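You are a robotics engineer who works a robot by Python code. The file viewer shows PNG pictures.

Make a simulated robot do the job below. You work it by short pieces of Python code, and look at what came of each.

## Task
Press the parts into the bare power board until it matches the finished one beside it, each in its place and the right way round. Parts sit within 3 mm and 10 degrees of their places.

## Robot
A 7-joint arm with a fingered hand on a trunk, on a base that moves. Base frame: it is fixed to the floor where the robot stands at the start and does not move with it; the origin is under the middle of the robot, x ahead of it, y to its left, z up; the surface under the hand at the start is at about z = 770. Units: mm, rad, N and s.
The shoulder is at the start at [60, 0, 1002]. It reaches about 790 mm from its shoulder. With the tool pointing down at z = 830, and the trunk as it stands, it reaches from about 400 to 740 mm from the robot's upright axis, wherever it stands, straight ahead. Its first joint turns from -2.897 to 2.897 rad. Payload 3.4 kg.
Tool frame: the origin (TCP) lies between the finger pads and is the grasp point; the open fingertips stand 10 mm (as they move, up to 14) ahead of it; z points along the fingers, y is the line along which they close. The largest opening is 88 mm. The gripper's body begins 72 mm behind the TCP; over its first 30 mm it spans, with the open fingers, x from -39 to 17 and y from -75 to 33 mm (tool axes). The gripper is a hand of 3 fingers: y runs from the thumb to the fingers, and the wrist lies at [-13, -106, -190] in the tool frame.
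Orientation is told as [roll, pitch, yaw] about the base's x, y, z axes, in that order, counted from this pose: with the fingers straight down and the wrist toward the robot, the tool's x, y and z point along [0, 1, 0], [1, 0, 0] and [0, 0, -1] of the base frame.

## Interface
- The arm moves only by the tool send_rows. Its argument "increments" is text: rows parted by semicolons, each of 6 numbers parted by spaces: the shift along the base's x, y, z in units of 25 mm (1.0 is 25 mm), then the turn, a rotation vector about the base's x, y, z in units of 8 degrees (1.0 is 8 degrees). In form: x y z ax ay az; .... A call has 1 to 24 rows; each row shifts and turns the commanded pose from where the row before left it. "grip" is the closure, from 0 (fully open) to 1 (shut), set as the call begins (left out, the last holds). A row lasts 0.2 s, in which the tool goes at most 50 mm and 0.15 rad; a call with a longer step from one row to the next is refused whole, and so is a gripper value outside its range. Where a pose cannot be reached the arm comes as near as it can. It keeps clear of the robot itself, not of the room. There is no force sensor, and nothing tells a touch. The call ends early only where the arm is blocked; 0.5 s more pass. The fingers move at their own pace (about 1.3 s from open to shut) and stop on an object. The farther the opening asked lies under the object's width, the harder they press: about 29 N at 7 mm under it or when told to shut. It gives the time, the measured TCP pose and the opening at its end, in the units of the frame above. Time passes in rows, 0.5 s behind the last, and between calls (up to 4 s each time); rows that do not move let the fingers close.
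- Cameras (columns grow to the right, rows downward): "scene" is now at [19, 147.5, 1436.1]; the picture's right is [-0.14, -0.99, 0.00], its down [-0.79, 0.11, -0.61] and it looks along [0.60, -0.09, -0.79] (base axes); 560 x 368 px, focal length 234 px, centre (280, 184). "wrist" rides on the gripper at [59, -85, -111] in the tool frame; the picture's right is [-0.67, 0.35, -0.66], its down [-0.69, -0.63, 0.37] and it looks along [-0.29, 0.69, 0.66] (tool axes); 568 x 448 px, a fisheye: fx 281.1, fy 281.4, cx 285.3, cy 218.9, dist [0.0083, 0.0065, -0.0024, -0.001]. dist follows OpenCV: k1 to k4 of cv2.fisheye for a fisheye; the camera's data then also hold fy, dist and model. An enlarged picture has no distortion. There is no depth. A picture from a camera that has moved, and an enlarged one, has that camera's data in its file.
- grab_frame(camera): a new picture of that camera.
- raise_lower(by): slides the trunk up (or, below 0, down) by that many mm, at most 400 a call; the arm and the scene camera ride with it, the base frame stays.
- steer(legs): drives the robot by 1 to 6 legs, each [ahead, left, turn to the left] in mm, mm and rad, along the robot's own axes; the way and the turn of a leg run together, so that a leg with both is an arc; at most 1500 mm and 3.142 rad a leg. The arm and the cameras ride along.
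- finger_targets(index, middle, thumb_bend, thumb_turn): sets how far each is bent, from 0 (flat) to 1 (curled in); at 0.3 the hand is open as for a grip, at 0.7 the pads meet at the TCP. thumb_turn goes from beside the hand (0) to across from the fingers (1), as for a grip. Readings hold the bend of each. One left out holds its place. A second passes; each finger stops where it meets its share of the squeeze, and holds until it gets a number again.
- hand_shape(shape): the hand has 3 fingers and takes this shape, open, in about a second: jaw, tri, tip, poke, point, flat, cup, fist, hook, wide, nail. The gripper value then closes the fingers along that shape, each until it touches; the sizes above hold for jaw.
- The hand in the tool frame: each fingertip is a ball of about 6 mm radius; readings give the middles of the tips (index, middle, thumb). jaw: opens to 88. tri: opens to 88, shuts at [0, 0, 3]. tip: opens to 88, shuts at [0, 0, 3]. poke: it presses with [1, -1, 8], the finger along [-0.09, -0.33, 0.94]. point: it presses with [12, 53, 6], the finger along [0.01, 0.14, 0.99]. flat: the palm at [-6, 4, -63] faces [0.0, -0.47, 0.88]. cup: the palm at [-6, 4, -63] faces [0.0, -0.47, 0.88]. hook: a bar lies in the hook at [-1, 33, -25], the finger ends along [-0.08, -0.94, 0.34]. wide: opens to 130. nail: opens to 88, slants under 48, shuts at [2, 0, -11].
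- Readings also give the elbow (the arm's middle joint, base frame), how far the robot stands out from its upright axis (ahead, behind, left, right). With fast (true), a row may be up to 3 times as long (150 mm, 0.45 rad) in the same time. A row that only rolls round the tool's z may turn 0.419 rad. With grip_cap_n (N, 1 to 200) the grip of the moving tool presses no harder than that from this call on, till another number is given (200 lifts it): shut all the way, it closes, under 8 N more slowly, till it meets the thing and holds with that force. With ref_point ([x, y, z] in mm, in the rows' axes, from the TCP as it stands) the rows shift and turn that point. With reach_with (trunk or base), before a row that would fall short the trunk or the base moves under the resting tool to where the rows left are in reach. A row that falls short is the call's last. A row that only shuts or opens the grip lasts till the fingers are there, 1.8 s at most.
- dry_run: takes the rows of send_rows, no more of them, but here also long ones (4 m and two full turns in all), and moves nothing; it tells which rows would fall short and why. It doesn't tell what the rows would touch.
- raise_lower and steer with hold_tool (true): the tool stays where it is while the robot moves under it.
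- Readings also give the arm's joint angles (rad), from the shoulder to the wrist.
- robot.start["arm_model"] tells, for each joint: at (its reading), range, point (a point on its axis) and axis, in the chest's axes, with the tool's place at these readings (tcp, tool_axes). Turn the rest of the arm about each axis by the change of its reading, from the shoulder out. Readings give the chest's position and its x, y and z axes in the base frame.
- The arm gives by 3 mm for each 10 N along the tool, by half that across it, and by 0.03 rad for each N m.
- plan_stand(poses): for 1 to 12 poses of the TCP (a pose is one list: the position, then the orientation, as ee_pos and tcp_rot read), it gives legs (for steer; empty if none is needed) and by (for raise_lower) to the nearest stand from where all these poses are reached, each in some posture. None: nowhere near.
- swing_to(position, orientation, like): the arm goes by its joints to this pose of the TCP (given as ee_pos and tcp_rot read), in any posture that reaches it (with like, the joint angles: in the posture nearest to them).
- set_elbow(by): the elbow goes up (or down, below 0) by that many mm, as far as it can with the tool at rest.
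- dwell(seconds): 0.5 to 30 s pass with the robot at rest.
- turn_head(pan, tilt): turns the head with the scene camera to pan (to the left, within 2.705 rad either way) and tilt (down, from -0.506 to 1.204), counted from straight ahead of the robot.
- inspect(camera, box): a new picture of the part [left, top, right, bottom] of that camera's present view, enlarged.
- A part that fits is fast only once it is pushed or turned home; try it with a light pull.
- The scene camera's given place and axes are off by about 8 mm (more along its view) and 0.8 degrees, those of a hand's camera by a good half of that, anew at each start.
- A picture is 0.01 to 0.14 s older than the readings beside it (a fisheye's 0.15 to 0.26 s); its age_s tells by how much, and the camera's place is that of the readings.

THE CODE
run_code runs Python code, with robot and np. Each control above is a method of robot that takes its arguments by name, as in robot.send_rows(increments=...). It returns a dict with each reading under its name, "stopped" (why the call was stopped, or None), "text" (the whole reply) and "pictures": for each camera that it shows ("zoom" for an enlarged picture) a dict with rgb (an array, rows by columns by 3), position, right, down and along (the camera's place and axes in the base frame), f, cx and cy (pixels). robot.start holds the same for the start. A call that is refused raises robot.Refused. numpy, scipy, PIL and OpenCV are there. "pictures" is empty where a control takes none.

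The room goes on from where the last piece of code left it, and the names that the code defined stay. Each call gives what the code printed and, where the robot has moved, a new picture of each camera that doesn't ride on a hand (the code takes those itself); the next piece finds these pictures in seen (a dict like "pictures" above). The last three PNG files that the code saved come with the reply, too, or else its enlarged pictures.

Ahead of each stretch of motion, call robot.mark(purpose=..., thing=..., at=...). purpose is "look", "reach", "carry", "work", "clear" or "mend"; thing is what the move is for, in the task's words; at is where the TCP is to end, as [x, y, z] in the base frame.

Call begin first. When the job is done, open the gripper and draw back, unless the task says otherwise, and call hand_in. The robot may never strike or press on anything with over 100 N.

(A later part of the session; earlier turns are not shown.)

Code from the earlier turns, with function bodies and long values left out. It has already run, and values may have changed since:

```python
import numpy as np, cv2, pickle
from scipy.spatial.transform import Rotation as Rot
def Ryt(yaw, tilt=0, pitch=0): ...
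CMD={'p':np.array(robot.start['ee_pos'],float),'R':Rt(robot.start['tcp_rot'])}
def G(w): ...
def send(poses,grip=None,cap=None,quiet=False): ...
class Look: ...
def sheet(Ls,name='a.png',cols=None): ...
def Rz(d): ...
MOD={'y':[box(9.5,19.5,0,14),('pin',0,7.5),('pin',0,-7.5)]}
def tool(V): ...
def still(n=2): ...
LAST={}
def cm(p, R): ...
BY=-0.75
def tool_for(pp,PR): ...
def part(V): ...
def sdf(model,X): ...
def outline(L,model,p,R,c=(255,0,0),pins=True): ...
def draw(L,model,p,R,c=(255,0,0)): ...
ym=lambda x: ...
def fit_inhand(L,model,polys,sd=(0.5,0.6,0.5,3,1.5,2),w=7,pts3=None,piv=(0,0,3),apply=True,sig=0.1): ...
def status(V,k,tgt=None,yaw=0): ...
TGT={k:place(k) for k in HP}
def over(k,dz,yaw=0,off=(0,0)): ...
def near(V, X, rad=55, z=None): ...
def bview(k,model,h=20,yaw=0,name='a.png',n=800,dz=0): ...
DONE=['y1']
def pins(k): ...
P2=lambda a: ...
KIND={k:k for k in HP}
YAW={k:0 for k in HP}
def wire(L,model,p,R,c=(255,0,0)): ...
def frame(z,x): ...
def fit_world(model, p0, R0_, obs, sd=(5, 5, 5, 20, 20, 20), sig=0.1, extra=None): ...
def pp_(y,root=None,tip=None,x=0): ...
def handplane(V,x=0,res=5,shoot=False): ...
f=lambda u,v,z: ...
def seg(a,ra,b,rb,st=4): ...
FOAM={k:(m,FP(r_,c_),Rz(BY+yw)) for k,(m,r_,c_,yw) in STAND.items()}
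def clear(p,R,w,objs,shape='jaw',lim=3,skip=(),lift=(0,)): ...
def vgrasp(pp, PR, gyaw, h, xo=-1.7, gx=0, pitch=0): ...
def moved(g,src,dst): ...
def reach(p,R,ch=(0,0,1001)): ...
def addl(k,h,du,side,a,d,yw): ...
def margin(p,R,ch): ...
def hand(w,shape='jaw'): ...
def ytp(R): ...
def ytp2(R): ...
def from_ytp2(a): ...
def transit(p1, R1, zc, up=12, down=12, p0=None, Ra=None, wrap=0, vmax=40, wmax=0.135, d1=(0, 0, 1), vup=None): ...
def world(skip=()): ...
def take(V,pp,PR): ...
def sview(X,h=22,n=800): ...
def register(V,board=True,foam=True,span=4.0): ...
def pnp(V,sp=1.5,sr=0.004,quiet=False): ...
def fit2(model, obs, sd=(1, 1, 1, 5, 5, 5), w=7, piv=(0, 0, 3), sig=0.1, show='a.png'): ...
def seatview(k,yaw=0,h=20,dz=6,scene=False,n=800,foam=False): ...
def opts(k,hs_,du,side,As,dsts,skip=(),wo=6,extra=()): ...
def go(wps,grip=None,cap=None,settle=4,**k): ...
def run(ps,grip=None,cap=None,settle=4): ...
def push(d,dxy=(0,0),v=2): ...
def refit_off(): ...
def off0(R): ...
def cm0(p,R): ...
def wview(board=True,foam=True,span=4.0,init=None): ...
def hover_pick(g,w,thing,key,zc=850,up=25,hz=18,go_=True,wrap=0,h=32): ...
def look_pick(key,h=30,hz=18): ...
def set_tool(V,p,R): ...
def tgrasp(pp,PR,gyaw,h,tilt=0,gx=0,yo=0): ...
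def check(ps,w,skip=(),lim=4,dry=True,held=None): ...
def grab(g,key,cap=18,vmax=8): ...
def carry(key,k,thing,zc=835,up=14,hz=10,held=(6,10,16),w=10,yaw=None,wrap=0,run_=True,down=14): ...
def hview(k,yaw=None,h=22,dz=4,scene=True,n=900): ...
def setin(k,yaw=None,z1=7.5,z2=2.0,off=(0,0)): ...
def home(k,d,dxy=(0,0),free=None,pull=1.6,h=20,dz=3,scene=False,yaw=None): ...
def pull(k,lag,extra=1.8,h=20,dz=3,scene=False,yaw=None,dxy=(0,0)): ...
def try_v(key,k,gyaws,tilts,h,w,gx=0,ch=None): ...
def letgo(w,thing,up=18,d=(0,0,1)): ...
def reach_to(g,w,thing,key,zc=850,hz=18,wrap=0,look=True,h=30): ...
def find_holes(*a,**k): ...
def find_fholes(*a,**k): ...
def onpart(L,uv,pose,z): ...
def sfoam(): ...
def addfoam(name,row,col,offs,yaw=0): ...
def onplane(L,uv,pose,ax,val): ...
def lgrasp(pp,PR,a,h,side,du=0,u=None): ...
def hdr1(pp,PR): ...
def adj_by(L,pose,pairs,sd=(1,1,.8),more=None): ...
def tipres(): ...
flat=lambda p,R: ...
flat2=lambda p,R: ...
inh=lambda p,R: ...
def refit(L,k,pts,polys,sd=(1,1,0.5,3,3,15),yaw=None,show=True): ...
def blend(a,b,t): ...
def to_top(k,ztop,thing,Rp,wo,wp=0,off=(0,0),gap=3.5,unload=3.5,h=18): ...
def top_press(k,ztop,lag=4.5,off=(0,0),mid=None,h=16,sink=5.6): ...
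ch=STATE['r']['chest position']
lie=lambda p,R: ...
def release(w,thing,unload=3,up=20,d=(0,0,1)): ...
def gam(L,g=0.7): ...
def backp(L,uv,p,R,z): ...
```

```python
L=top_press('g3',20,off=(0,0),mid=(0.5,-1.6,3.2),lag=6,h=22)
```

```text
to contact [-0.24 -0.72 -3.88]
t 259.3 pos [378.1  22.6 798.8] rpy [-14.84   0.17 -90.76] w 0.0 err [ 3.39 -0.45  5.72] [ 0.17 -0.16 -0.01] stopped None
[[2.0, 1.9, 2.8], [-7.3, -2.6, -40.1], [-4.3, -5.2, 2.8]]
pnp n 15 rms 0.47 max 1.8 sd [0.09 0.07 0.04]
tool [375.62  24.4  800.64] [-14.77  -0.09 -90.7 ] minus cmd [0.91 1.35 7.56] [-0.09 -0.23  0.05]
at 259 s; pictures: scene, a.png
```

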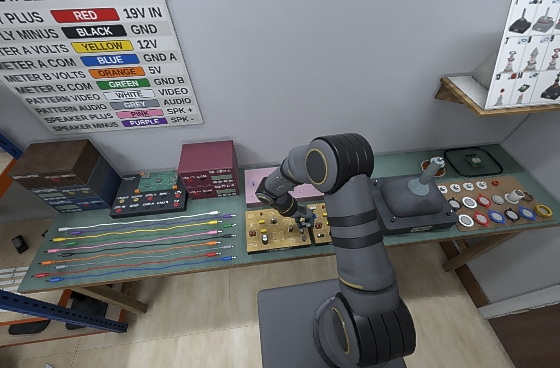

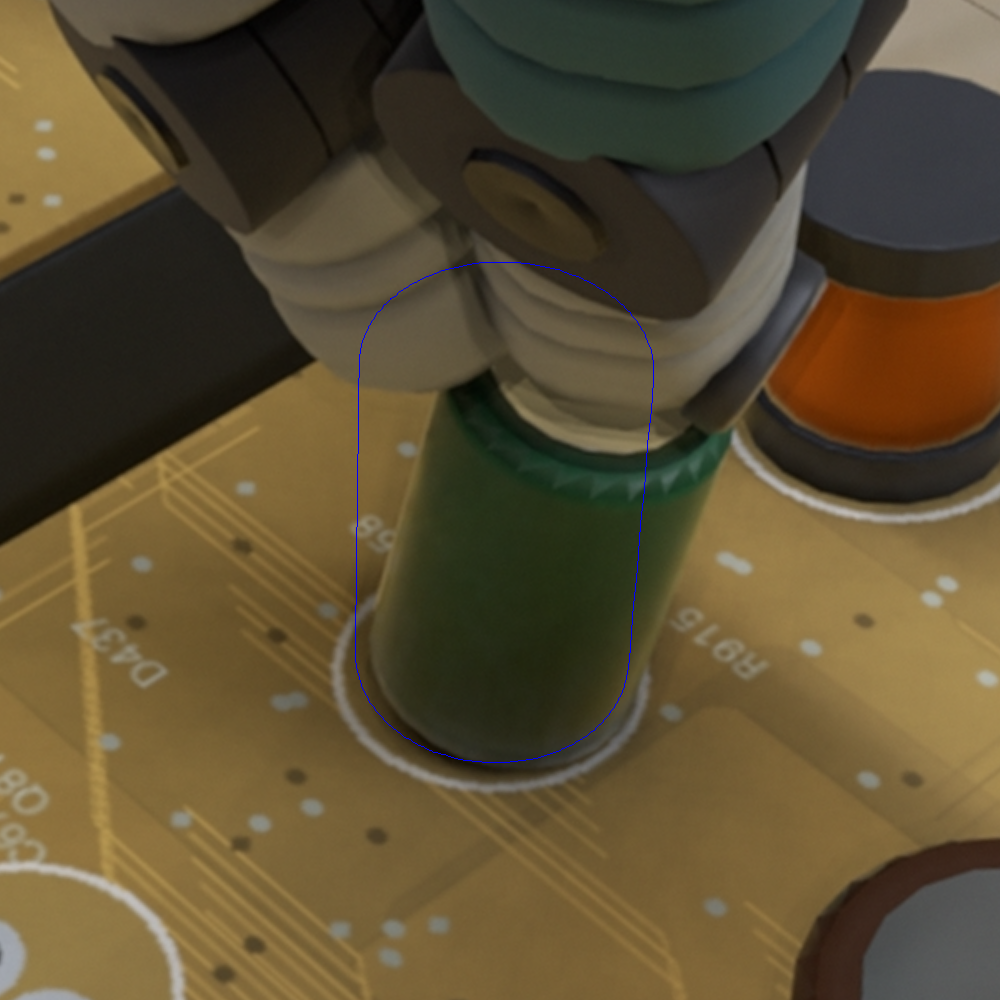

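```python
robot.mark(purpose='mend',thing='green capacitor (leaning)',at=list(CMD['p']+[0,0,12]))
go([(CMD['p']+[0,0,12],CMD['R'])],vmax=5,settle=0); send(still(4),grip=G(23),cap=15)
V=wview(foam=False); L=Look(V,TGT['g3']+[0,0,12],h=22,n=900); outline(L,MOD['g'],TGT['g3'],Rz(BY),(0,0,255),False)
LS=sview(TGT['g3']+[0,0,12],22,900); outline(LS,MOD['g'],TGT['g3'],Rz(BY),(0,0,255),False); sheet([L,LS])
```

```text
t 260.5 pos [376.8  22.1 804.7] rpy [-14.9   -0.06 -90.7 ] w 0.0 err [ 2.09 -0.95 -0.38] [-0.06 -0.1   0.05] stopped None
t 262.1 pos [376.7  22.1 804.5] rpy [-14.9   -0.06 -90.7 ] w 23.2 err [ 1.99 -0.95 -0.58] [-0.06 -0.1   0.05] stopped None
pnp n 15 rms 0.44 max 1.5 sd [0.1  0.08 0.04]
tool [374.01  23.35 806.68] [-14.89  -0.28 -90.68] minus cmd [-0.7   0.31  1.6 ] [-0.28 -0.11  0.07]
pnp n 20 rms 0.16 max 0.5 sd [1.47 1.55 0.44]
at 262 s; pictures: scene, a.png
```

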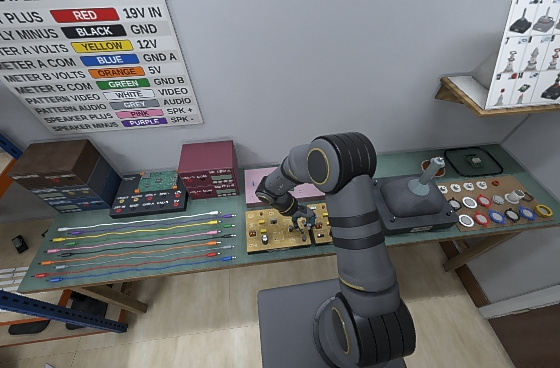

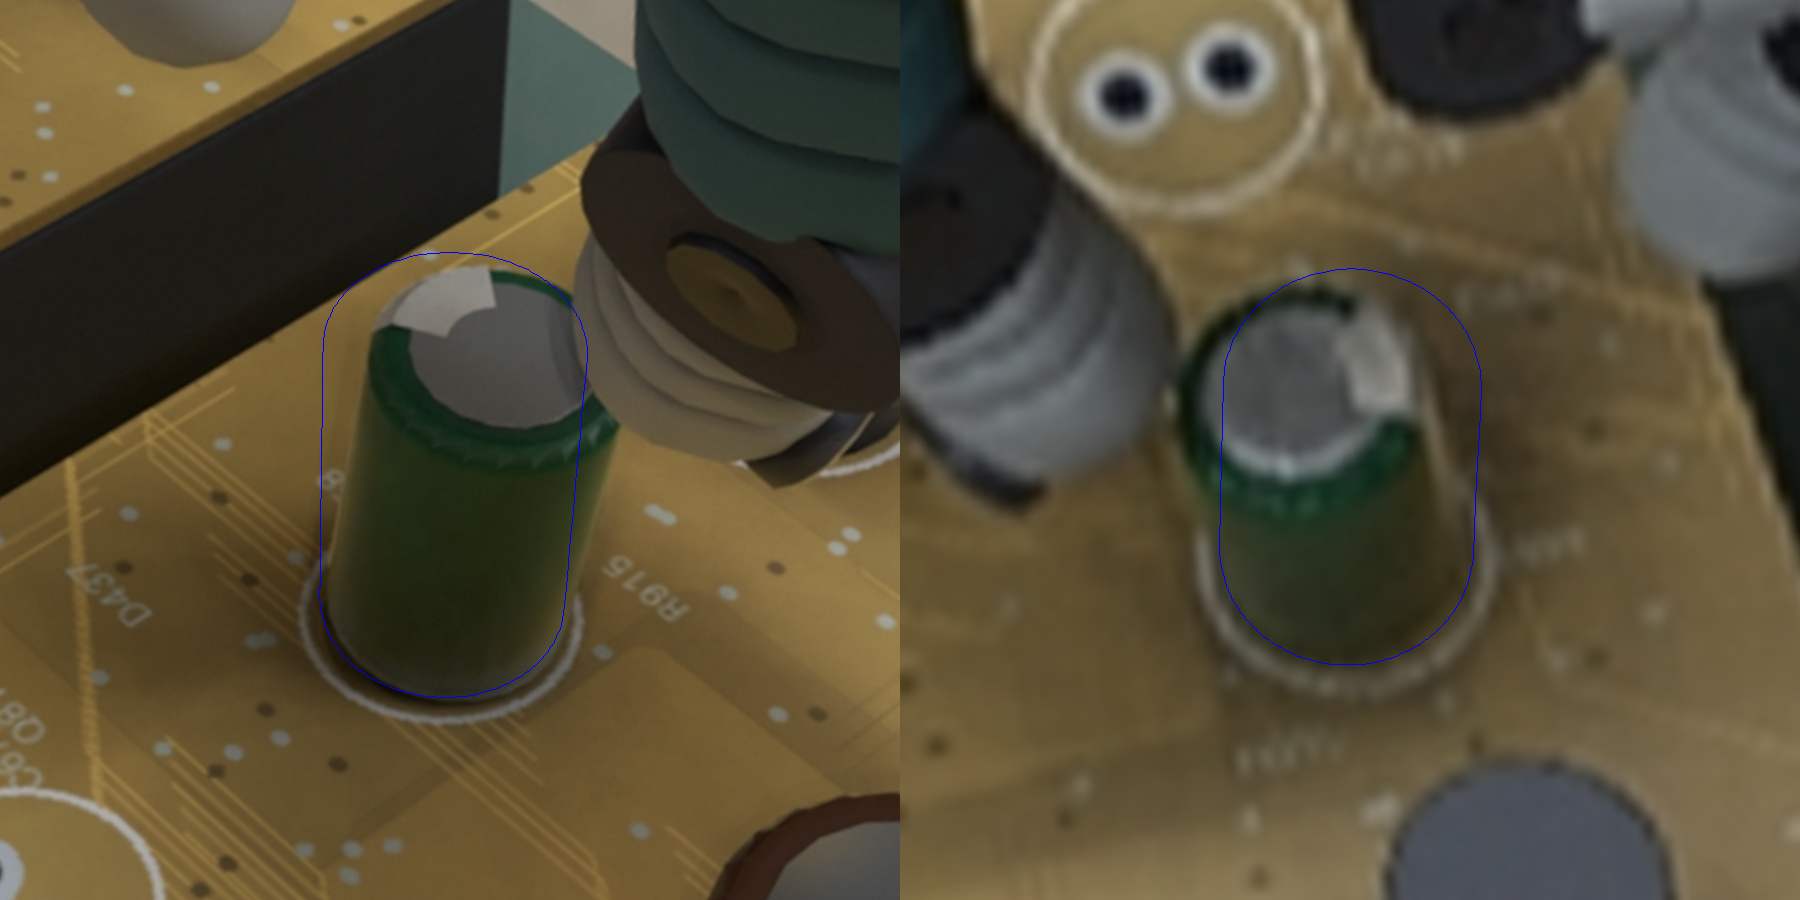

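```python
L.reset(); LS.reset()
W_=(L,[],[[(366,385),(328,590)],[(612,455),(578,590)],[(500,270),(565,295)],[(350,660),(400,692),(460,702),(520,688)]])
S_=(LS,[],[[(275,400),(290,340),(340,300),(400,286),(450,293)],[(280,440),(320,560)],[(530,390),(560,490)]])
ing=lambda p,R: np.r_[(p[:2]-TGT['g3'][:2])/0.4]
q=fit_world(MOD['g'],TGT['g3'],Rot.from_euler('x',-7,degrees=True).as_matrix()@Rz(BY),[W_,S_],sd=(2,2,1.,8,8,1),sig=0.12,extra=ing)
print(q[0]-TGT['g3'],np.degrees(Rot.from_matrix(q[1]@Rz(BY).T).as_rotvec()))
for l_ in (L,LS): l_.reset(); outline(l_,MOD['g'],*q)
sheet([L,LS])
```

```text
p [373.2   25.52 772.17] z [-0.01  0.13  0.99] y [ 0.01  0.99 -0.13] rms 0.41 sd [0.2  0.16 0.18 0.62 0.97 1.  ]
[-0.18  0.13  0.2 ] [-7.48 -0.37 -0.02]
at 262 s; pictures: a.png
```

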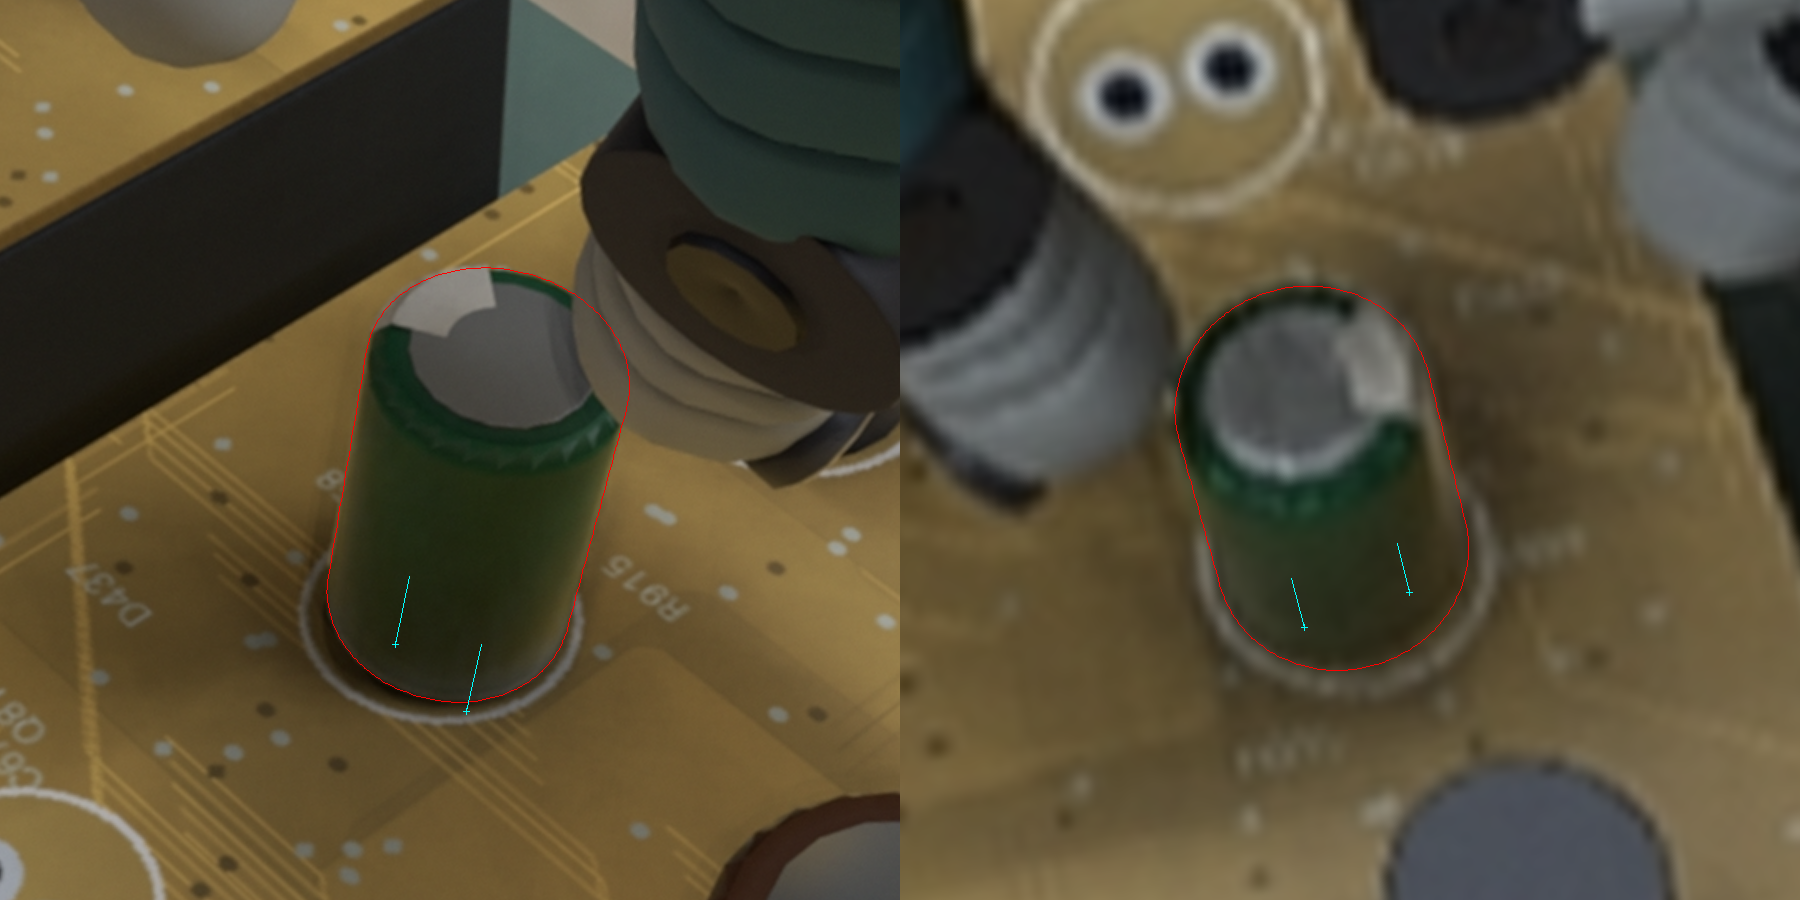

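```python
Rg=Rz(BY)@Ryt(-90,-15); c=q[0]+q[1]@[0,0,14.5]
g=(c+[0.3,0,0]-Rg@[0.5,0,2.6],Rg)
robot.mark(purpose='mend',thing='green capacitor (leaning)',at=list(g[0]))
go([cm(*g)],vmax=6,settle=0); send(still(1),grip=1,cap=16,quiet=True); r=send(still(2)); print(r['fingertips'])
V=wview(foam=False); L=Look(V,TGT['g3']+[0,0,12],h=20,n=900); outline(L,MOD['g'],TGT['g3'],Rz(BY),(0,0,255),False)
LS=sview(TGT['g3']+[0,0,12],20,900); outline(LS,MOD['g'],TGT['g3'],Rz(BY),(0,0,255),False); sheet([L,LS]); print(g[0])
```

```text
t 263.5 pos [376.1  27.8 786.9] rpy [-14.95   0.46 -90.76] w 23.2 err [ 1.81  0.7  -0.69] [ 0.18 -0.16  0.06] stopped None
t 265.7 pos [376.3  25.3 787.5] rpy [-14.9    0.34 -90.81] w 9.2 err [ 2.01 -1.8  -0.09] [ 0.07 -0.22  0.  ] stopped None
[[1.1, 9.6, 2.1], [-6.9, -1.8, -47.7], [0.3, -10.0, 2.2]]
pnp n 15 rms 0.41 max 1.3 sd [0.07 0.06 0.03]
tool [373.94  27.05 789.55] [-14.84   0.15 -90.66] minus cmd [-0.35 -0.05  1.96] [-0.13 -0.27  0.16]
pnp n 16 rms 0.12 max 0.3 sd [1.66 1.65 0.55]
[373.59  27.41 789.19]
at 266 s; pictures: scene, a.png
```

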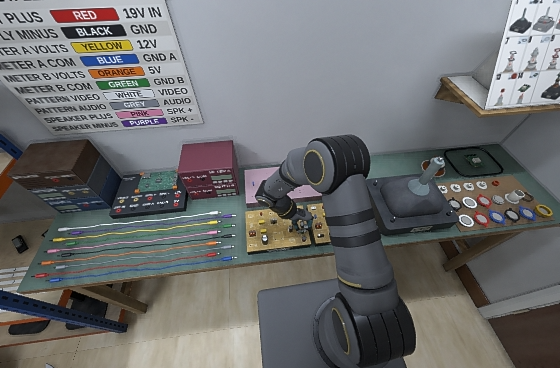

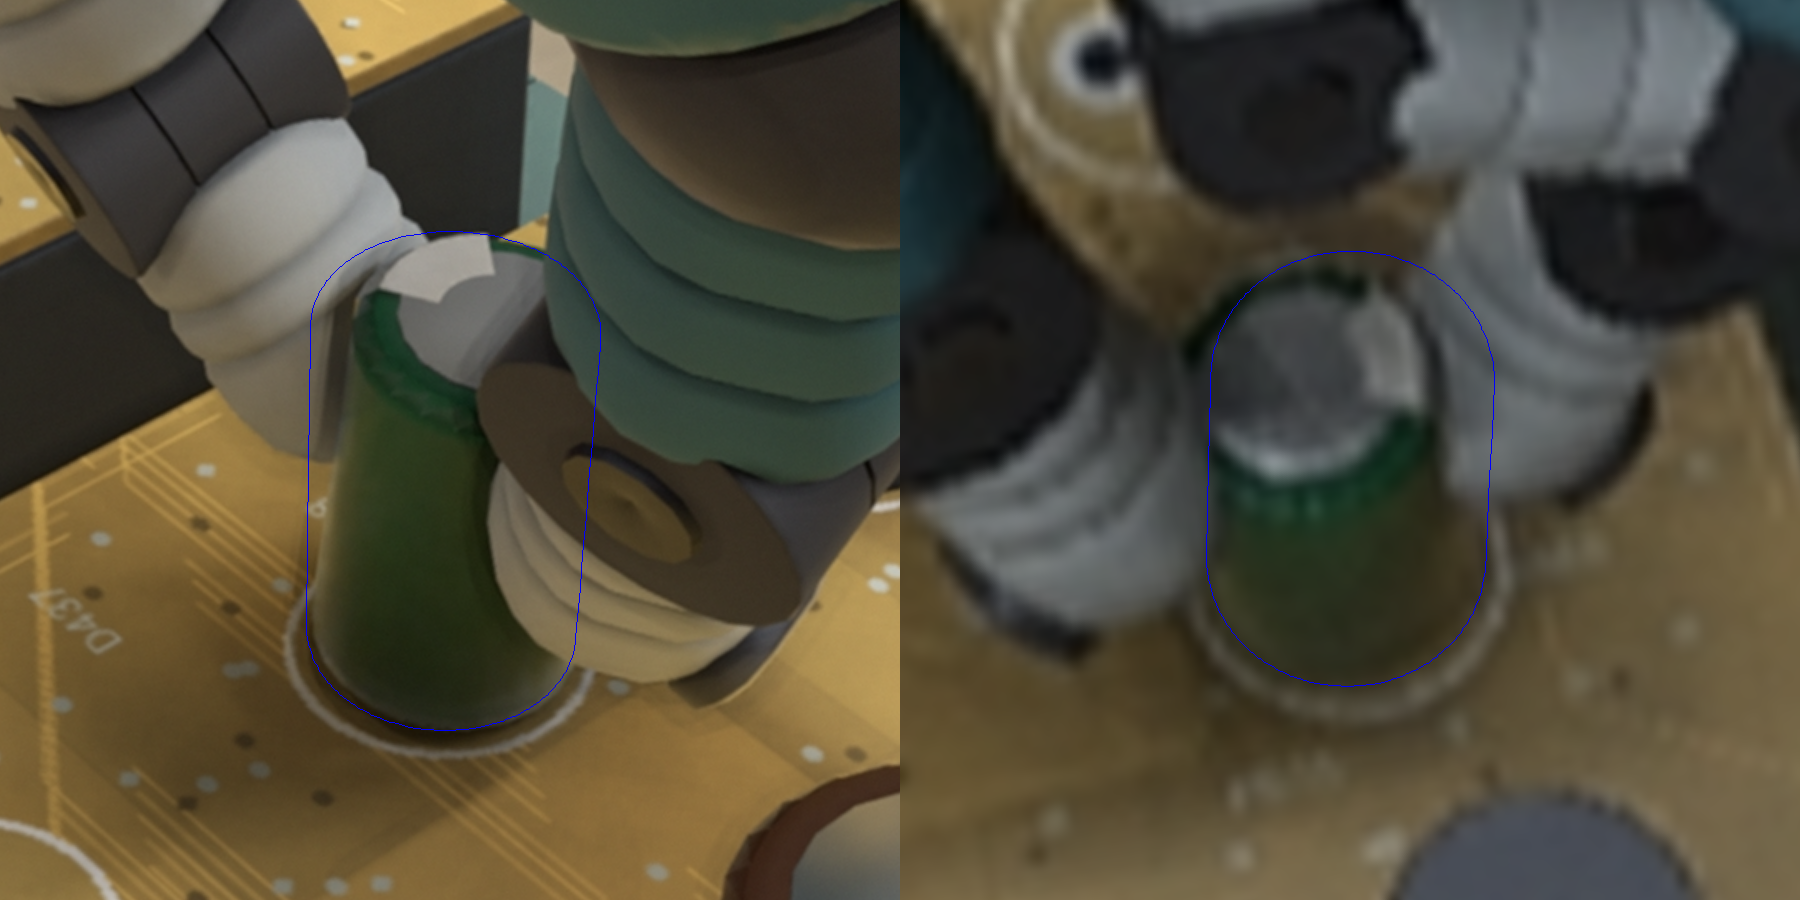

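```python
def swing(k,rv,dz,dxy=(0,0)):
    V=LAST['V']; dR=Rot.from_rotvec(np.radians(rv)).as_matrix(); c=TGT[k]-(tool(V)[0]-V.cmd[0])
    r=go([(c+dR@(CMD['p']-c)+[dxy[0],dxy[1],-dz],dR@CMD['R'])],vmax=1.6,wmax=0.04); print(r['fingertips'])
def two(k,z=12,h=20,n=900):
    V=wview(foam=False,span=6); m=MOD[KIND[k]]; R=Rz(BY+YAW[k]); L=Look(V,TGT[k]+[0,0,z],h=h,n=n); outline(L,m,TGT[k],R,(0,0,255),False)
    LS=sview(TGT[k]+[0,0,z],h,n); outline(LS,m,TGT[k],R,(0,0,255),False); sheet([L,LS]); return L,LS
swing('g3',[7,0,0],4.5); L,LS=two('g3')
```

```text
t 267.6 pos [377.1  23.3 784.3] rpy [-15.18   7.1  -90.7 ] w 9.2 err [ 2.81 -1.64  1.14] [-0.17 -0.03  0.12] stopped None
[[1.1, 9.6, 2.1], [-6.1, -1.9, -49.2], [-1.5, -10.3, 1.1]]
pnp n 16 rms 0.64 max 2.7 sd [0.08 0.05 0.04]
tool [374.36  24.75 787.73] [-15.17   7.02 -90.57] minus cmd [ 0.06 -0.2   4.56] [-0.26 -0.04  0.25]
pnp n 18 rms 0.21 max 1.0 sd [1.56 1.58 0.49]
at 268 s; pictures: scene, a.png
```

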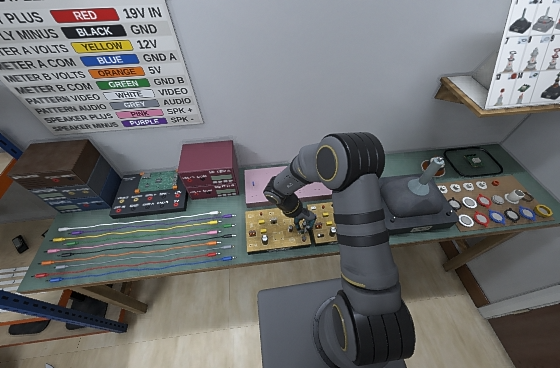

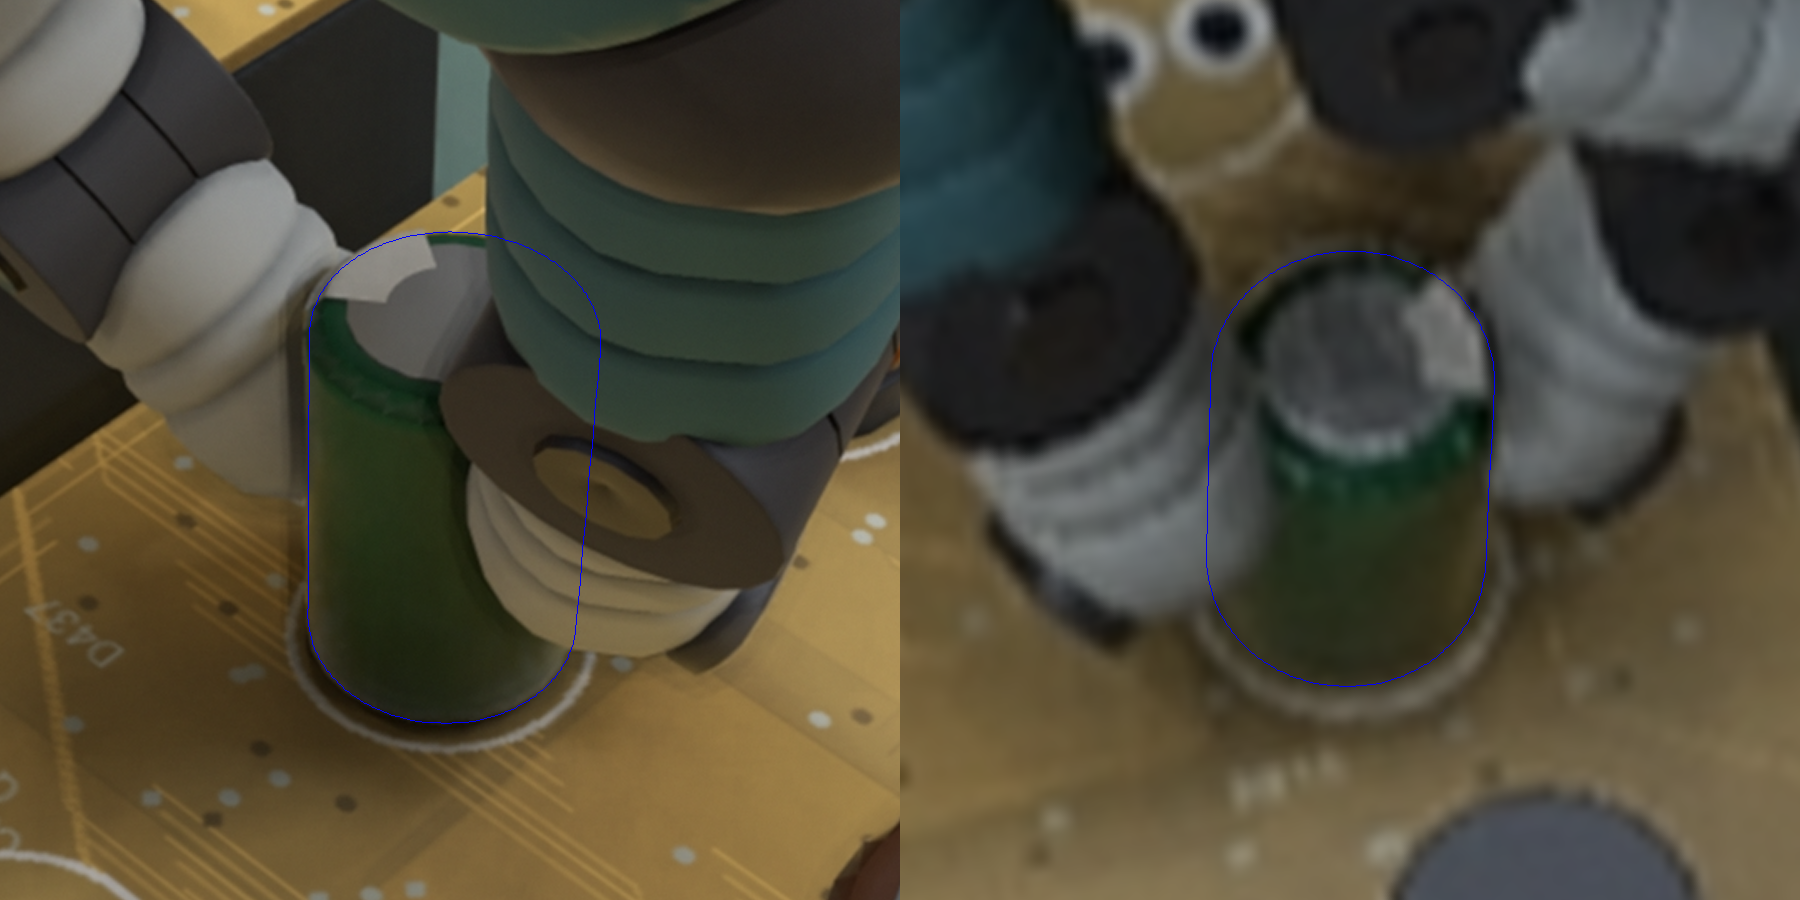

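```python
send([(CMD['p']-[0,0,1.5],CMD['R'])]*2,quiet=True)
release(22,'green capacitor',unload=3.5,up=16); send(still(3))
L,LS=two('g3')
```

```text
t 270.7 pos [376.2  25.2 801.7] rpy [-15.18   7.1  -90.7 ] w 24.0 err [1.91 0.26 0.54] [-0.17 -0.03  0.12] stopped None
pnp n 16 rms 0.43 max 1.5 sd [0.09 0.07 0.05]
tool [373.57  25.6  803.4 ] [-15.21   7.04 -90.64] minus cmd [-0.73  0.66  2.23] [-0.24  0.01  0.19]
pnp n 21 rms 0.18 max 1.0 sd [1.46 1.5  0.43]
at 271 s; pictures: scene, a.png
```

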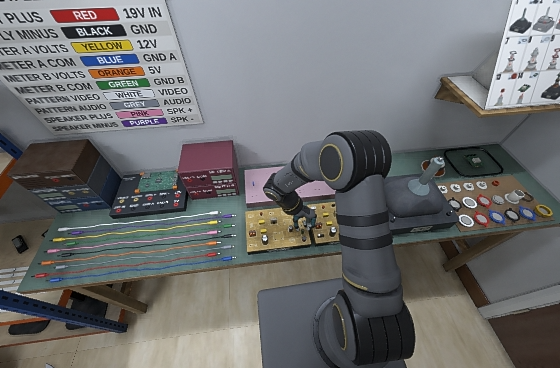

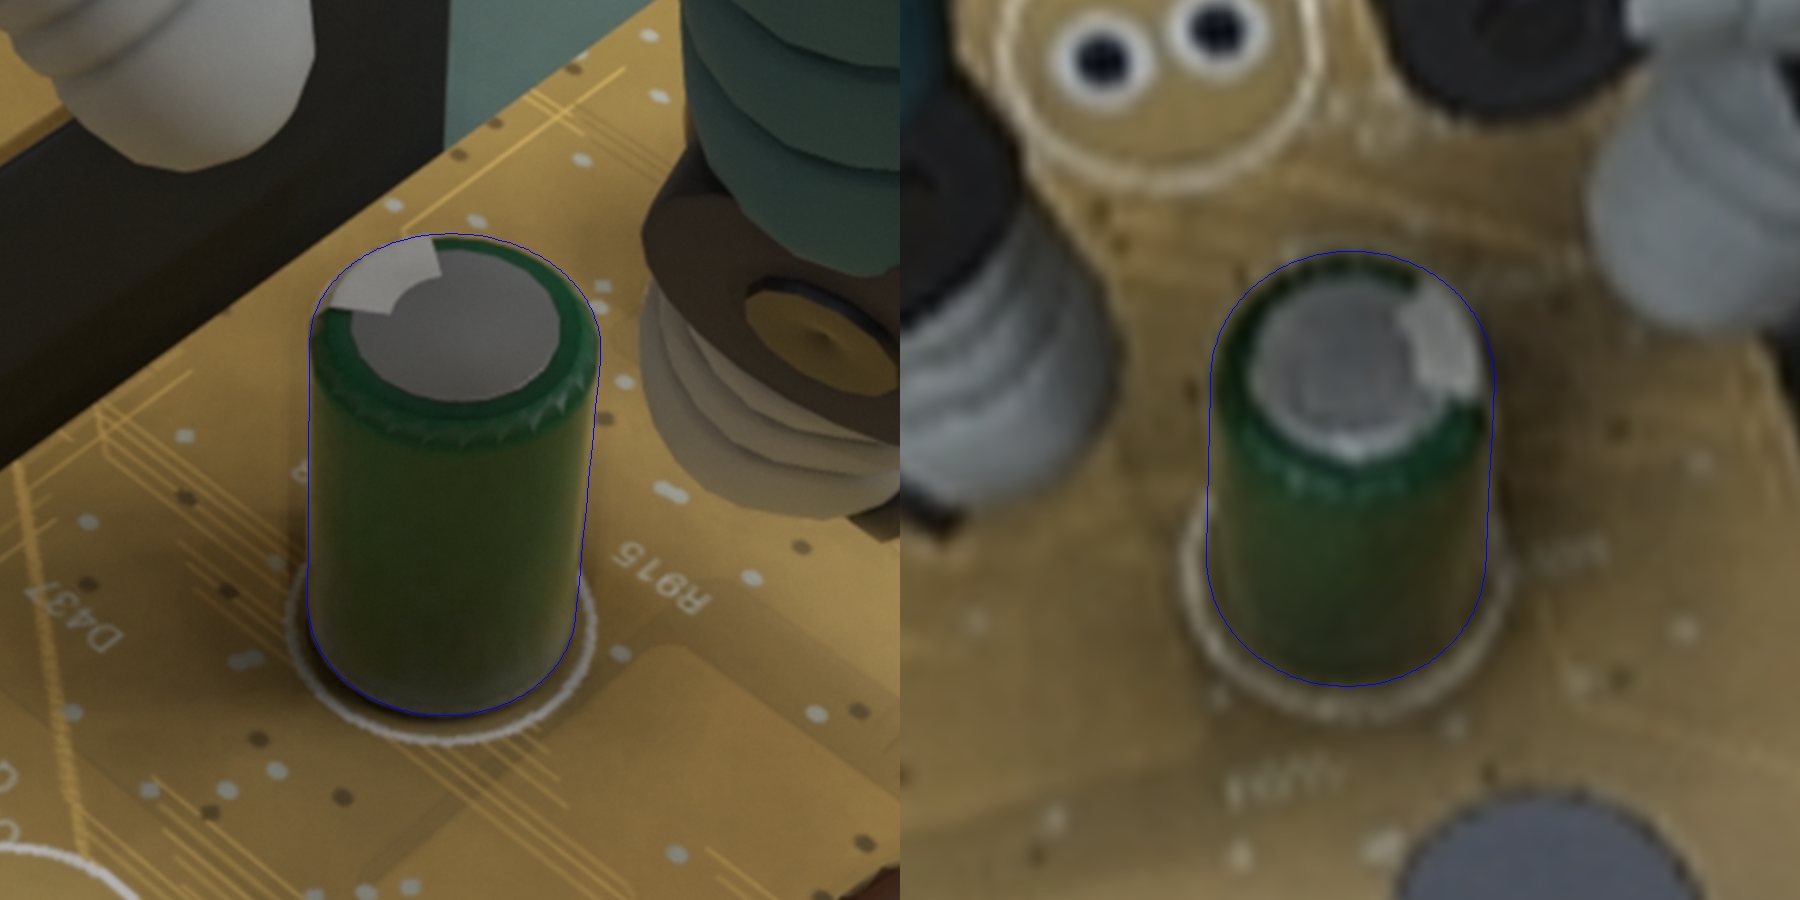

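```python
DONE.append('g3')
pose=FOAM['gL'][1:]
for side in (1,-1):
 for a in (45,55):
    g=lgrasp(*pose,a,13.5,side,1.2); print('side',side,'a',a,ytp2(g[1]).round(),clear(*g,20,world(['gL']),'tip',3),np.round(margin(*g,ch)[:2],2))
    for roll in (-25,0,25):
      for k in ('g1','g2'):
        g2=moved(g,(pose[0],pose[1]@Rz(roll)),(TGT[k],Rz(BY)))
        print('     roll',roll,k,ytp2(g2[1]).round(),clear(*g2,16,world(['gL']),'tip',3),np.round(margin(*g2,ch)[:2],2))
LS=Look(sfoam(),pose[0]+pose[1]@[0,0,8],h=22,n=900); outline(LS,MOD['g'],*pose); 
V=wview(foam=True); L=Look(V,pose[0]+pose[1]@[0,0,8],h=22,n=900); sheet([LS])
```

```text
side 1 a 45 [-16.   0. -46.] {'foam': -0.4} [0.   0.84]
     roll -25 g1 [-110.   -0.   45.] {} [0.   0.53]
     roll -25 g2 [-110.   -0.   45.] {'Bbr1': -2.2, 'Bg3': -1.6} [0.   0.45]
     roll 0 g1 [-135.    0.   45.] {'Bg3': 2.1} [0.   0.65]
     roll 0 g2 [-135.    0.   45.] {'Bg3': -1.2} [0.   0.69]
     roll 25 g1 [-160.    0.   45.] {'Bbr1': 2.3} [0.   0.41]
     roll 25 g2 [-160.    0.   45.] {'Bbr1': 0.0, 'Bg3': -6.7} [0.   0.47]
side 1 a 55 [-16.   0. -56.] {'foam': -0.4} [0.   0.72]
     roll -25 g1 [-110.    0.   35.] {} [0.   0.55]
     roll -25 g2 [-110.    0.   35.] {'Bbr1': 1.2, 'Bg3': 2.9} [0.   0.45]
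     roll 0 g1 [-135.    0.   35.] {} [0.  0.7]
     roll 0 g2 [-135.    0.   35.] {'Bg3': 2.0} [0.  0.7]
     roll 25 g1 [-160.    0.   35.] {} [0.   0.48]
     roll 25 g2 [-160.    0.   35.] {'Bg3': -5.8} [0.   0.48]
side -1 a 45 [164.   0.  46.] {'wall': -12.0, 'foam': -0.7} [91.37  0.05]
     roll -25 g1 [ 70.   0. -45.] {} [0.   0.12]
     roll -25 g2 [ 70.   0. -45.] {'Bbr1': -5.2} [3.65 0.05]
     roll 0 g1 [ 45.   0. -45.] {} [0.  0.1]
     roll 0 g2 [ 45.   0. -45.] {'Bbr1': 2.9, 'Bg3': -2.7} [9.48 0.05]
     roll 25 g1 [ 20.   0. -45.] {} [0.   0.24]
     roll 25 g2 [ 20.   0. -45.] {'Bg3': -5.7} [0.   0.15]
side -1 a 55 [164.   0.  56.] {'wall': -17.3, 'foam': -0.7} [108.55   0.05]
     roll -25 g1 [ 70.   0. -35.] {} [0.   0.17]
     roll -25 g2 [ 70.   0. -35.] {'Bbr1': -1.7} [0.   0.08]
     roll 0 g1 [ 45.   0. -35.] {} [0.   0.11]
     roll 0 g2 [ 45.   0. -35.] {'Bg3': -0.3} [8.59 0.05]
     roll 25 g1 [ 20.   0. -35.] {} [0.  0.2]
     roll 25 g2 [ 20.   0. -35.] {'Bg3': -4.4} [0.  0.1]
pnp n 33 rms 0.21 max 1.0 sd [0.66 0.7  0.28]
pnp n 25 rms 0.99 max 6.7 sd [0.05 0.03 0.04]
tool [373.58  25.57 803.36] [-15.24   7.09 -90.65] minus cmd [-0.72  0.63  2.2 ] [-0.19  0.03  0.18]
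at 271 s; pictures: a.png
```

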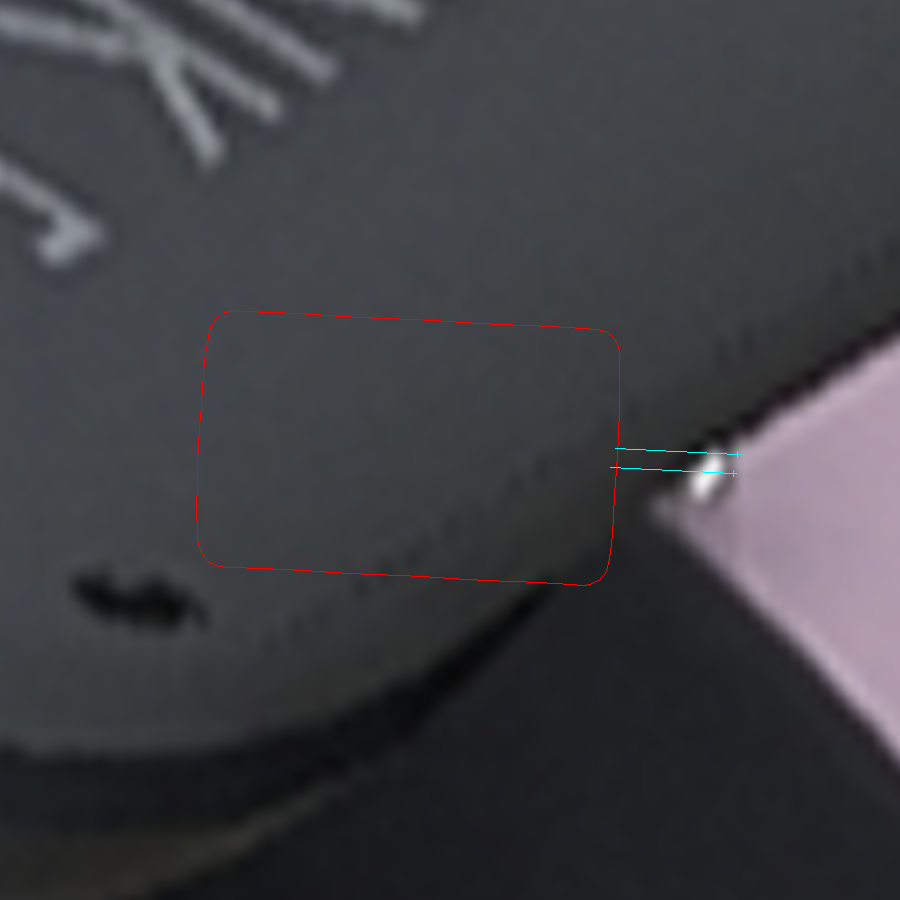

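```python
def camclear(g):
    S=hand(15,'tip'); S=S[S[:,2]<-30]; X=g[0]+S[:,:3]@g[1].T; out={}
    for k,(m,pp,PR) in world().items():
        d=(sdf(MOD[m],(X-pp)@PR)-S[:,3]).min()
        if d<15: out[k]=round(float(d),1)
    return out
for a in (45,50,55): print(a,camclear(lgrasp(*pose,a,13.5,1,1.2)))
g=lgrasp(*pose,50,13.5,1,1.2)
L=reach_to(g,21,'lying green capacitor','gL',zc=845,hz=15,h=28)
```

```text
45 {}
50 {}
55 {'foam': 5.2}
at grasp {'foam': -0.4}
14 rows; near: {}
every row is in reach
t 274.4 pos [564.   34.2 797.4] rpy [-50.71   0.06 -15.99] w 22.3 err [ 3.11 -1.44  0.29] [0.1  0.03 0.04] stopped None
pnp n 31 rms 0.68 max 2.7 sd [0.01 0.02 0.01]
tool [561.16  36.79 799.51] [-50.7   -0.16 -15.86] minus cmd [0.28 1.14 2.4 ] [ 0.05 -0.18  0.17]
at 274 s; pictures: scene, a.png
```

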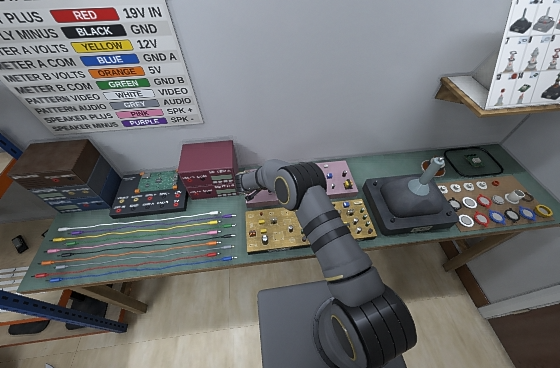

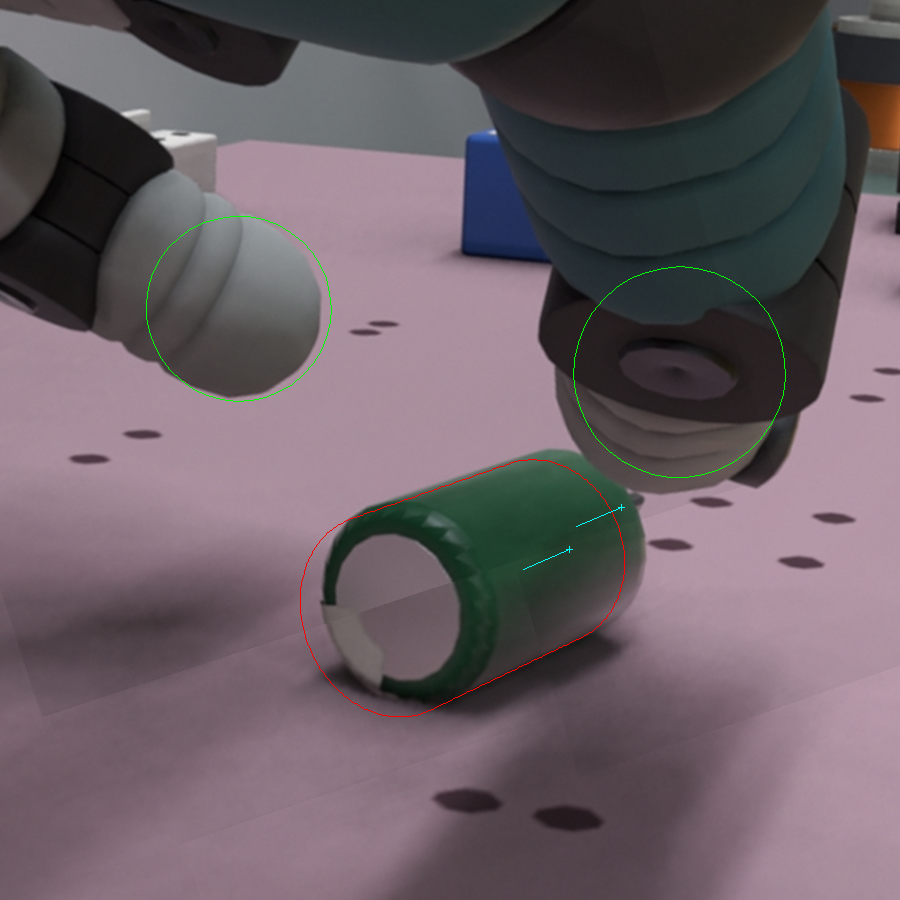

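```python
L.reset()
SC=[(2.9*np.cos(np.radians(a)),2.9*np.sin(np.radians(a)),20) for a in (-56,-124)]
print([L.uv(pose[0]+pose[1]@np.array(X))[0] for X in SC])
L2=Look(L.V,pose[0]+pose[1]@[0,0,8],h=14,n=1100); gam(L2).save('b.png')
```

```text
[array([365.12, 663.18]), array([336.51, 618.7 ])]
at 274 s; pictures: b.png
```

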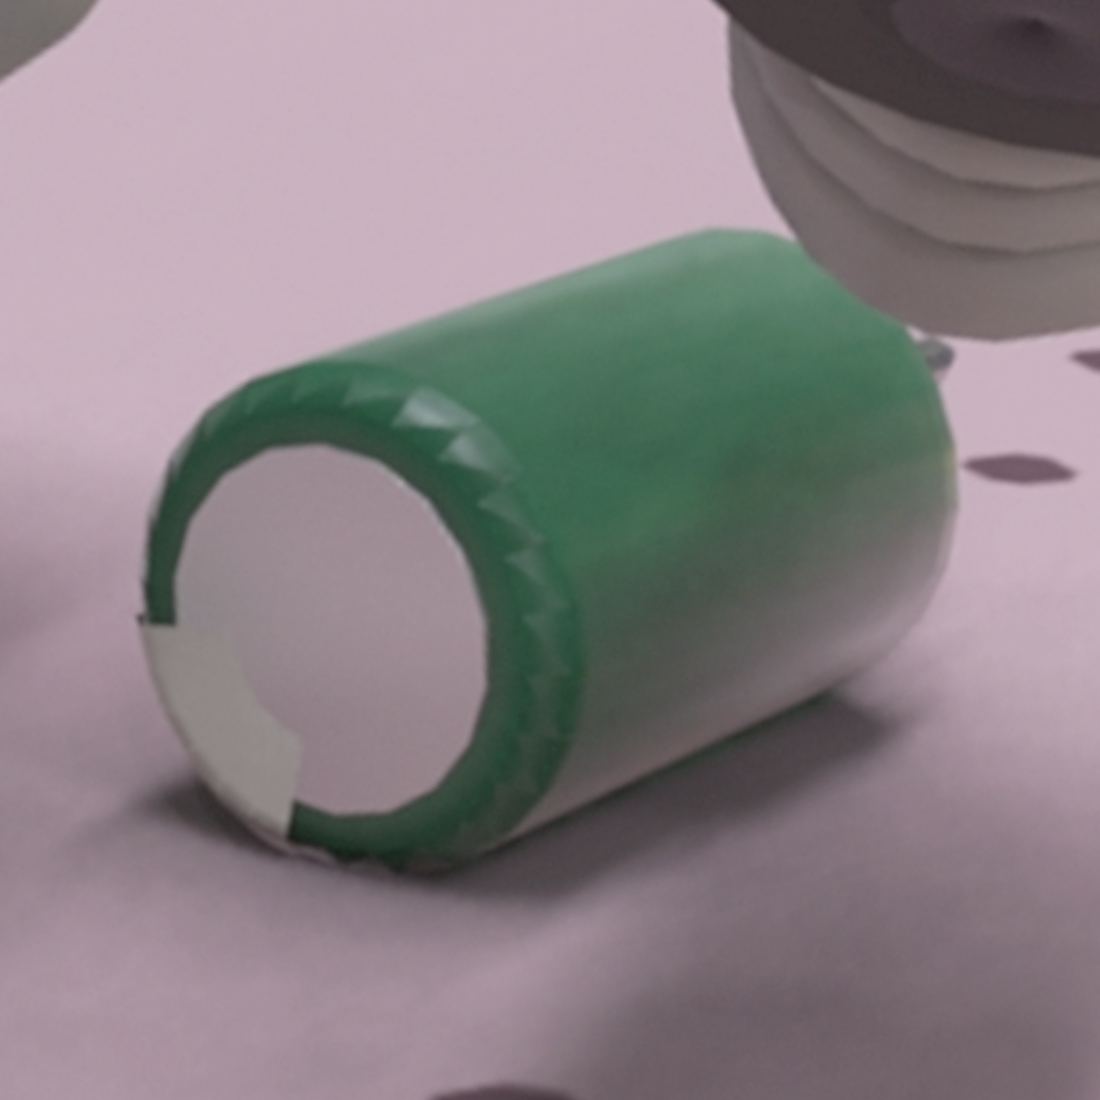

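```python
lie2=lambda p,R: np.r_[(p[2]-782.0)/0.4,(R[2,2]+0.005)/0.02]
q=fit_world(MOD['g'],*pose,[(L2,[(SC[0],(303,740)),(SC[1],(235,632)),((0,2.75,-6),(953,352))],[[(345,353),(700,232)],[(148,560),(170,465),(215,405),(290,368)],[(925,365),(953,460),(952,540),(920,620)]])],sd=(3,3,2,10,10,10),extra=lie2)
print(q[0]-pose[0]); L2.reset(); outline(L2,MOD['g'],*q); sheet([L2])
```

```text
p [554.54  20.74 782.41] z [ 0.29  0.96 -0.02] y [-0.68  0.22  0.7 ] rms 0.49 sd [0.2  0.84 0.24 0.69 1.55 0.52]
[-1.09 -1.57  0.48]
at 274 s; pictures: a.png
```

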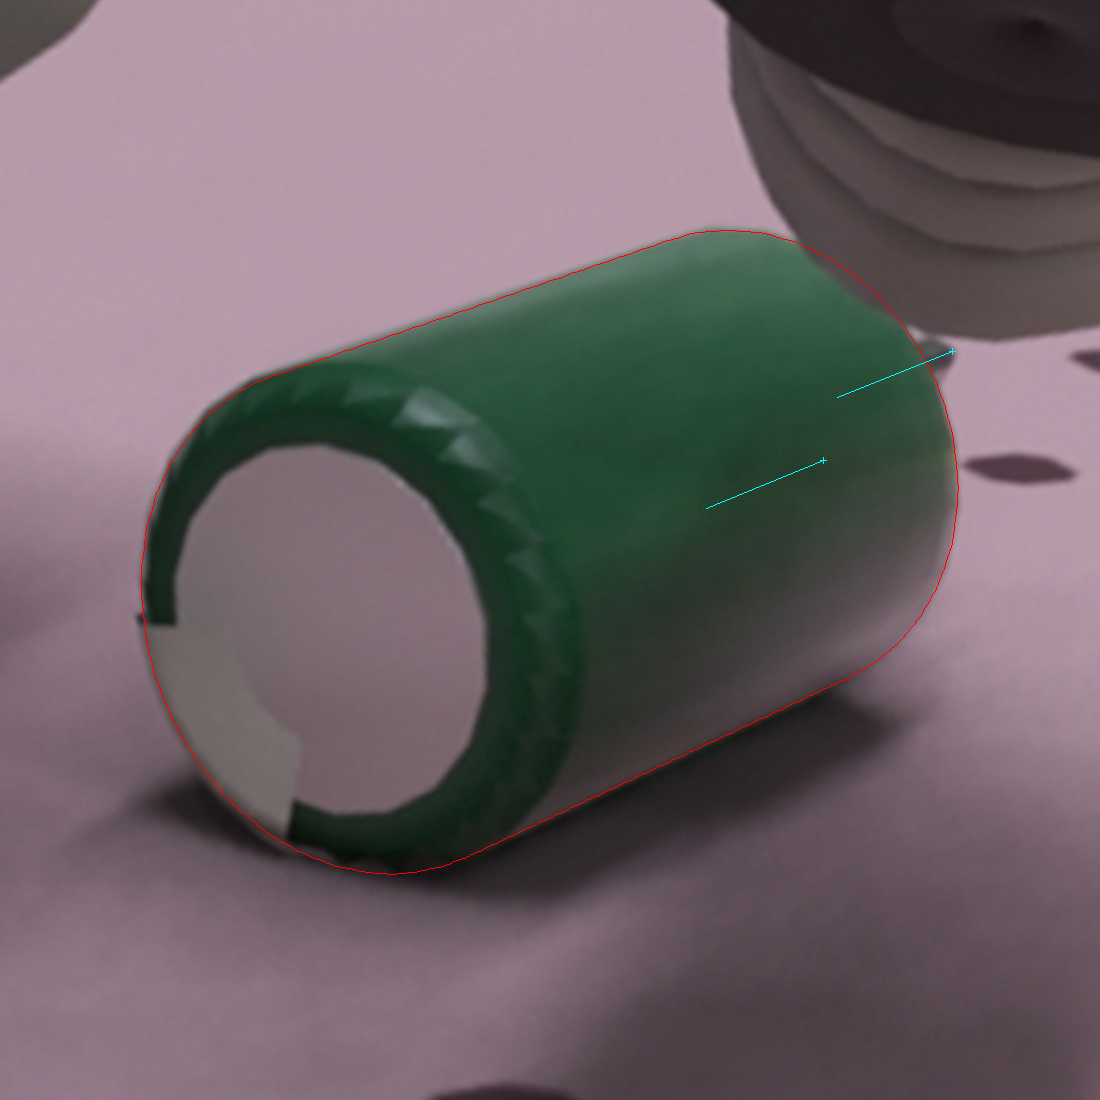

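```python
pose=q; FOAM['gL']=('g',*q)
g=lgrasp(*pose,50,13.5,1,0.6); print(g[0]+g[1]@[0.4,0,2.8])
Lg=grab(g,'gL',cap=16,vmax=6); print(tool(Lg.V)[0]+g[1]@[0.4,0,2.8])
```

```text
[558.5   33.66 782.77]
t 275.5 pos [560.8  34.1 783.3] rpy [-50.76   0.11 -17.02] w 22.3 err [ 2.01 -0.26  0.86] [ 0.32 -0.14  0.19] stopped None
t 277.2 pos [562.2  34.2 783.7] rpy [-50.88  -0.06 -17.07] w 6.7 err [ 3.41 -0.16  1.26] [ 0.16 -0.27  0.13] stopped None
[[0.9, 8.9, 3.2], [-7.7, -2.8, -44.6], [-0.3, -9.4, 2.7]] [0.67, 0.97, 0.66, 1.0]
pnp n 26 rms 0.72 max 2.2 sd [0.01 0.02 0.01]
tool [559.98  35.85 785.91] [-50.85  -0.24 -16.96] minus cmd [1.19 1.5  3.47] [ 0.13 -0.46  0.25]
in hand [-7.41 -0.81 14.64]
[559.41  34.01 783.83]
at 277 s; pictures: scene, c.png
```

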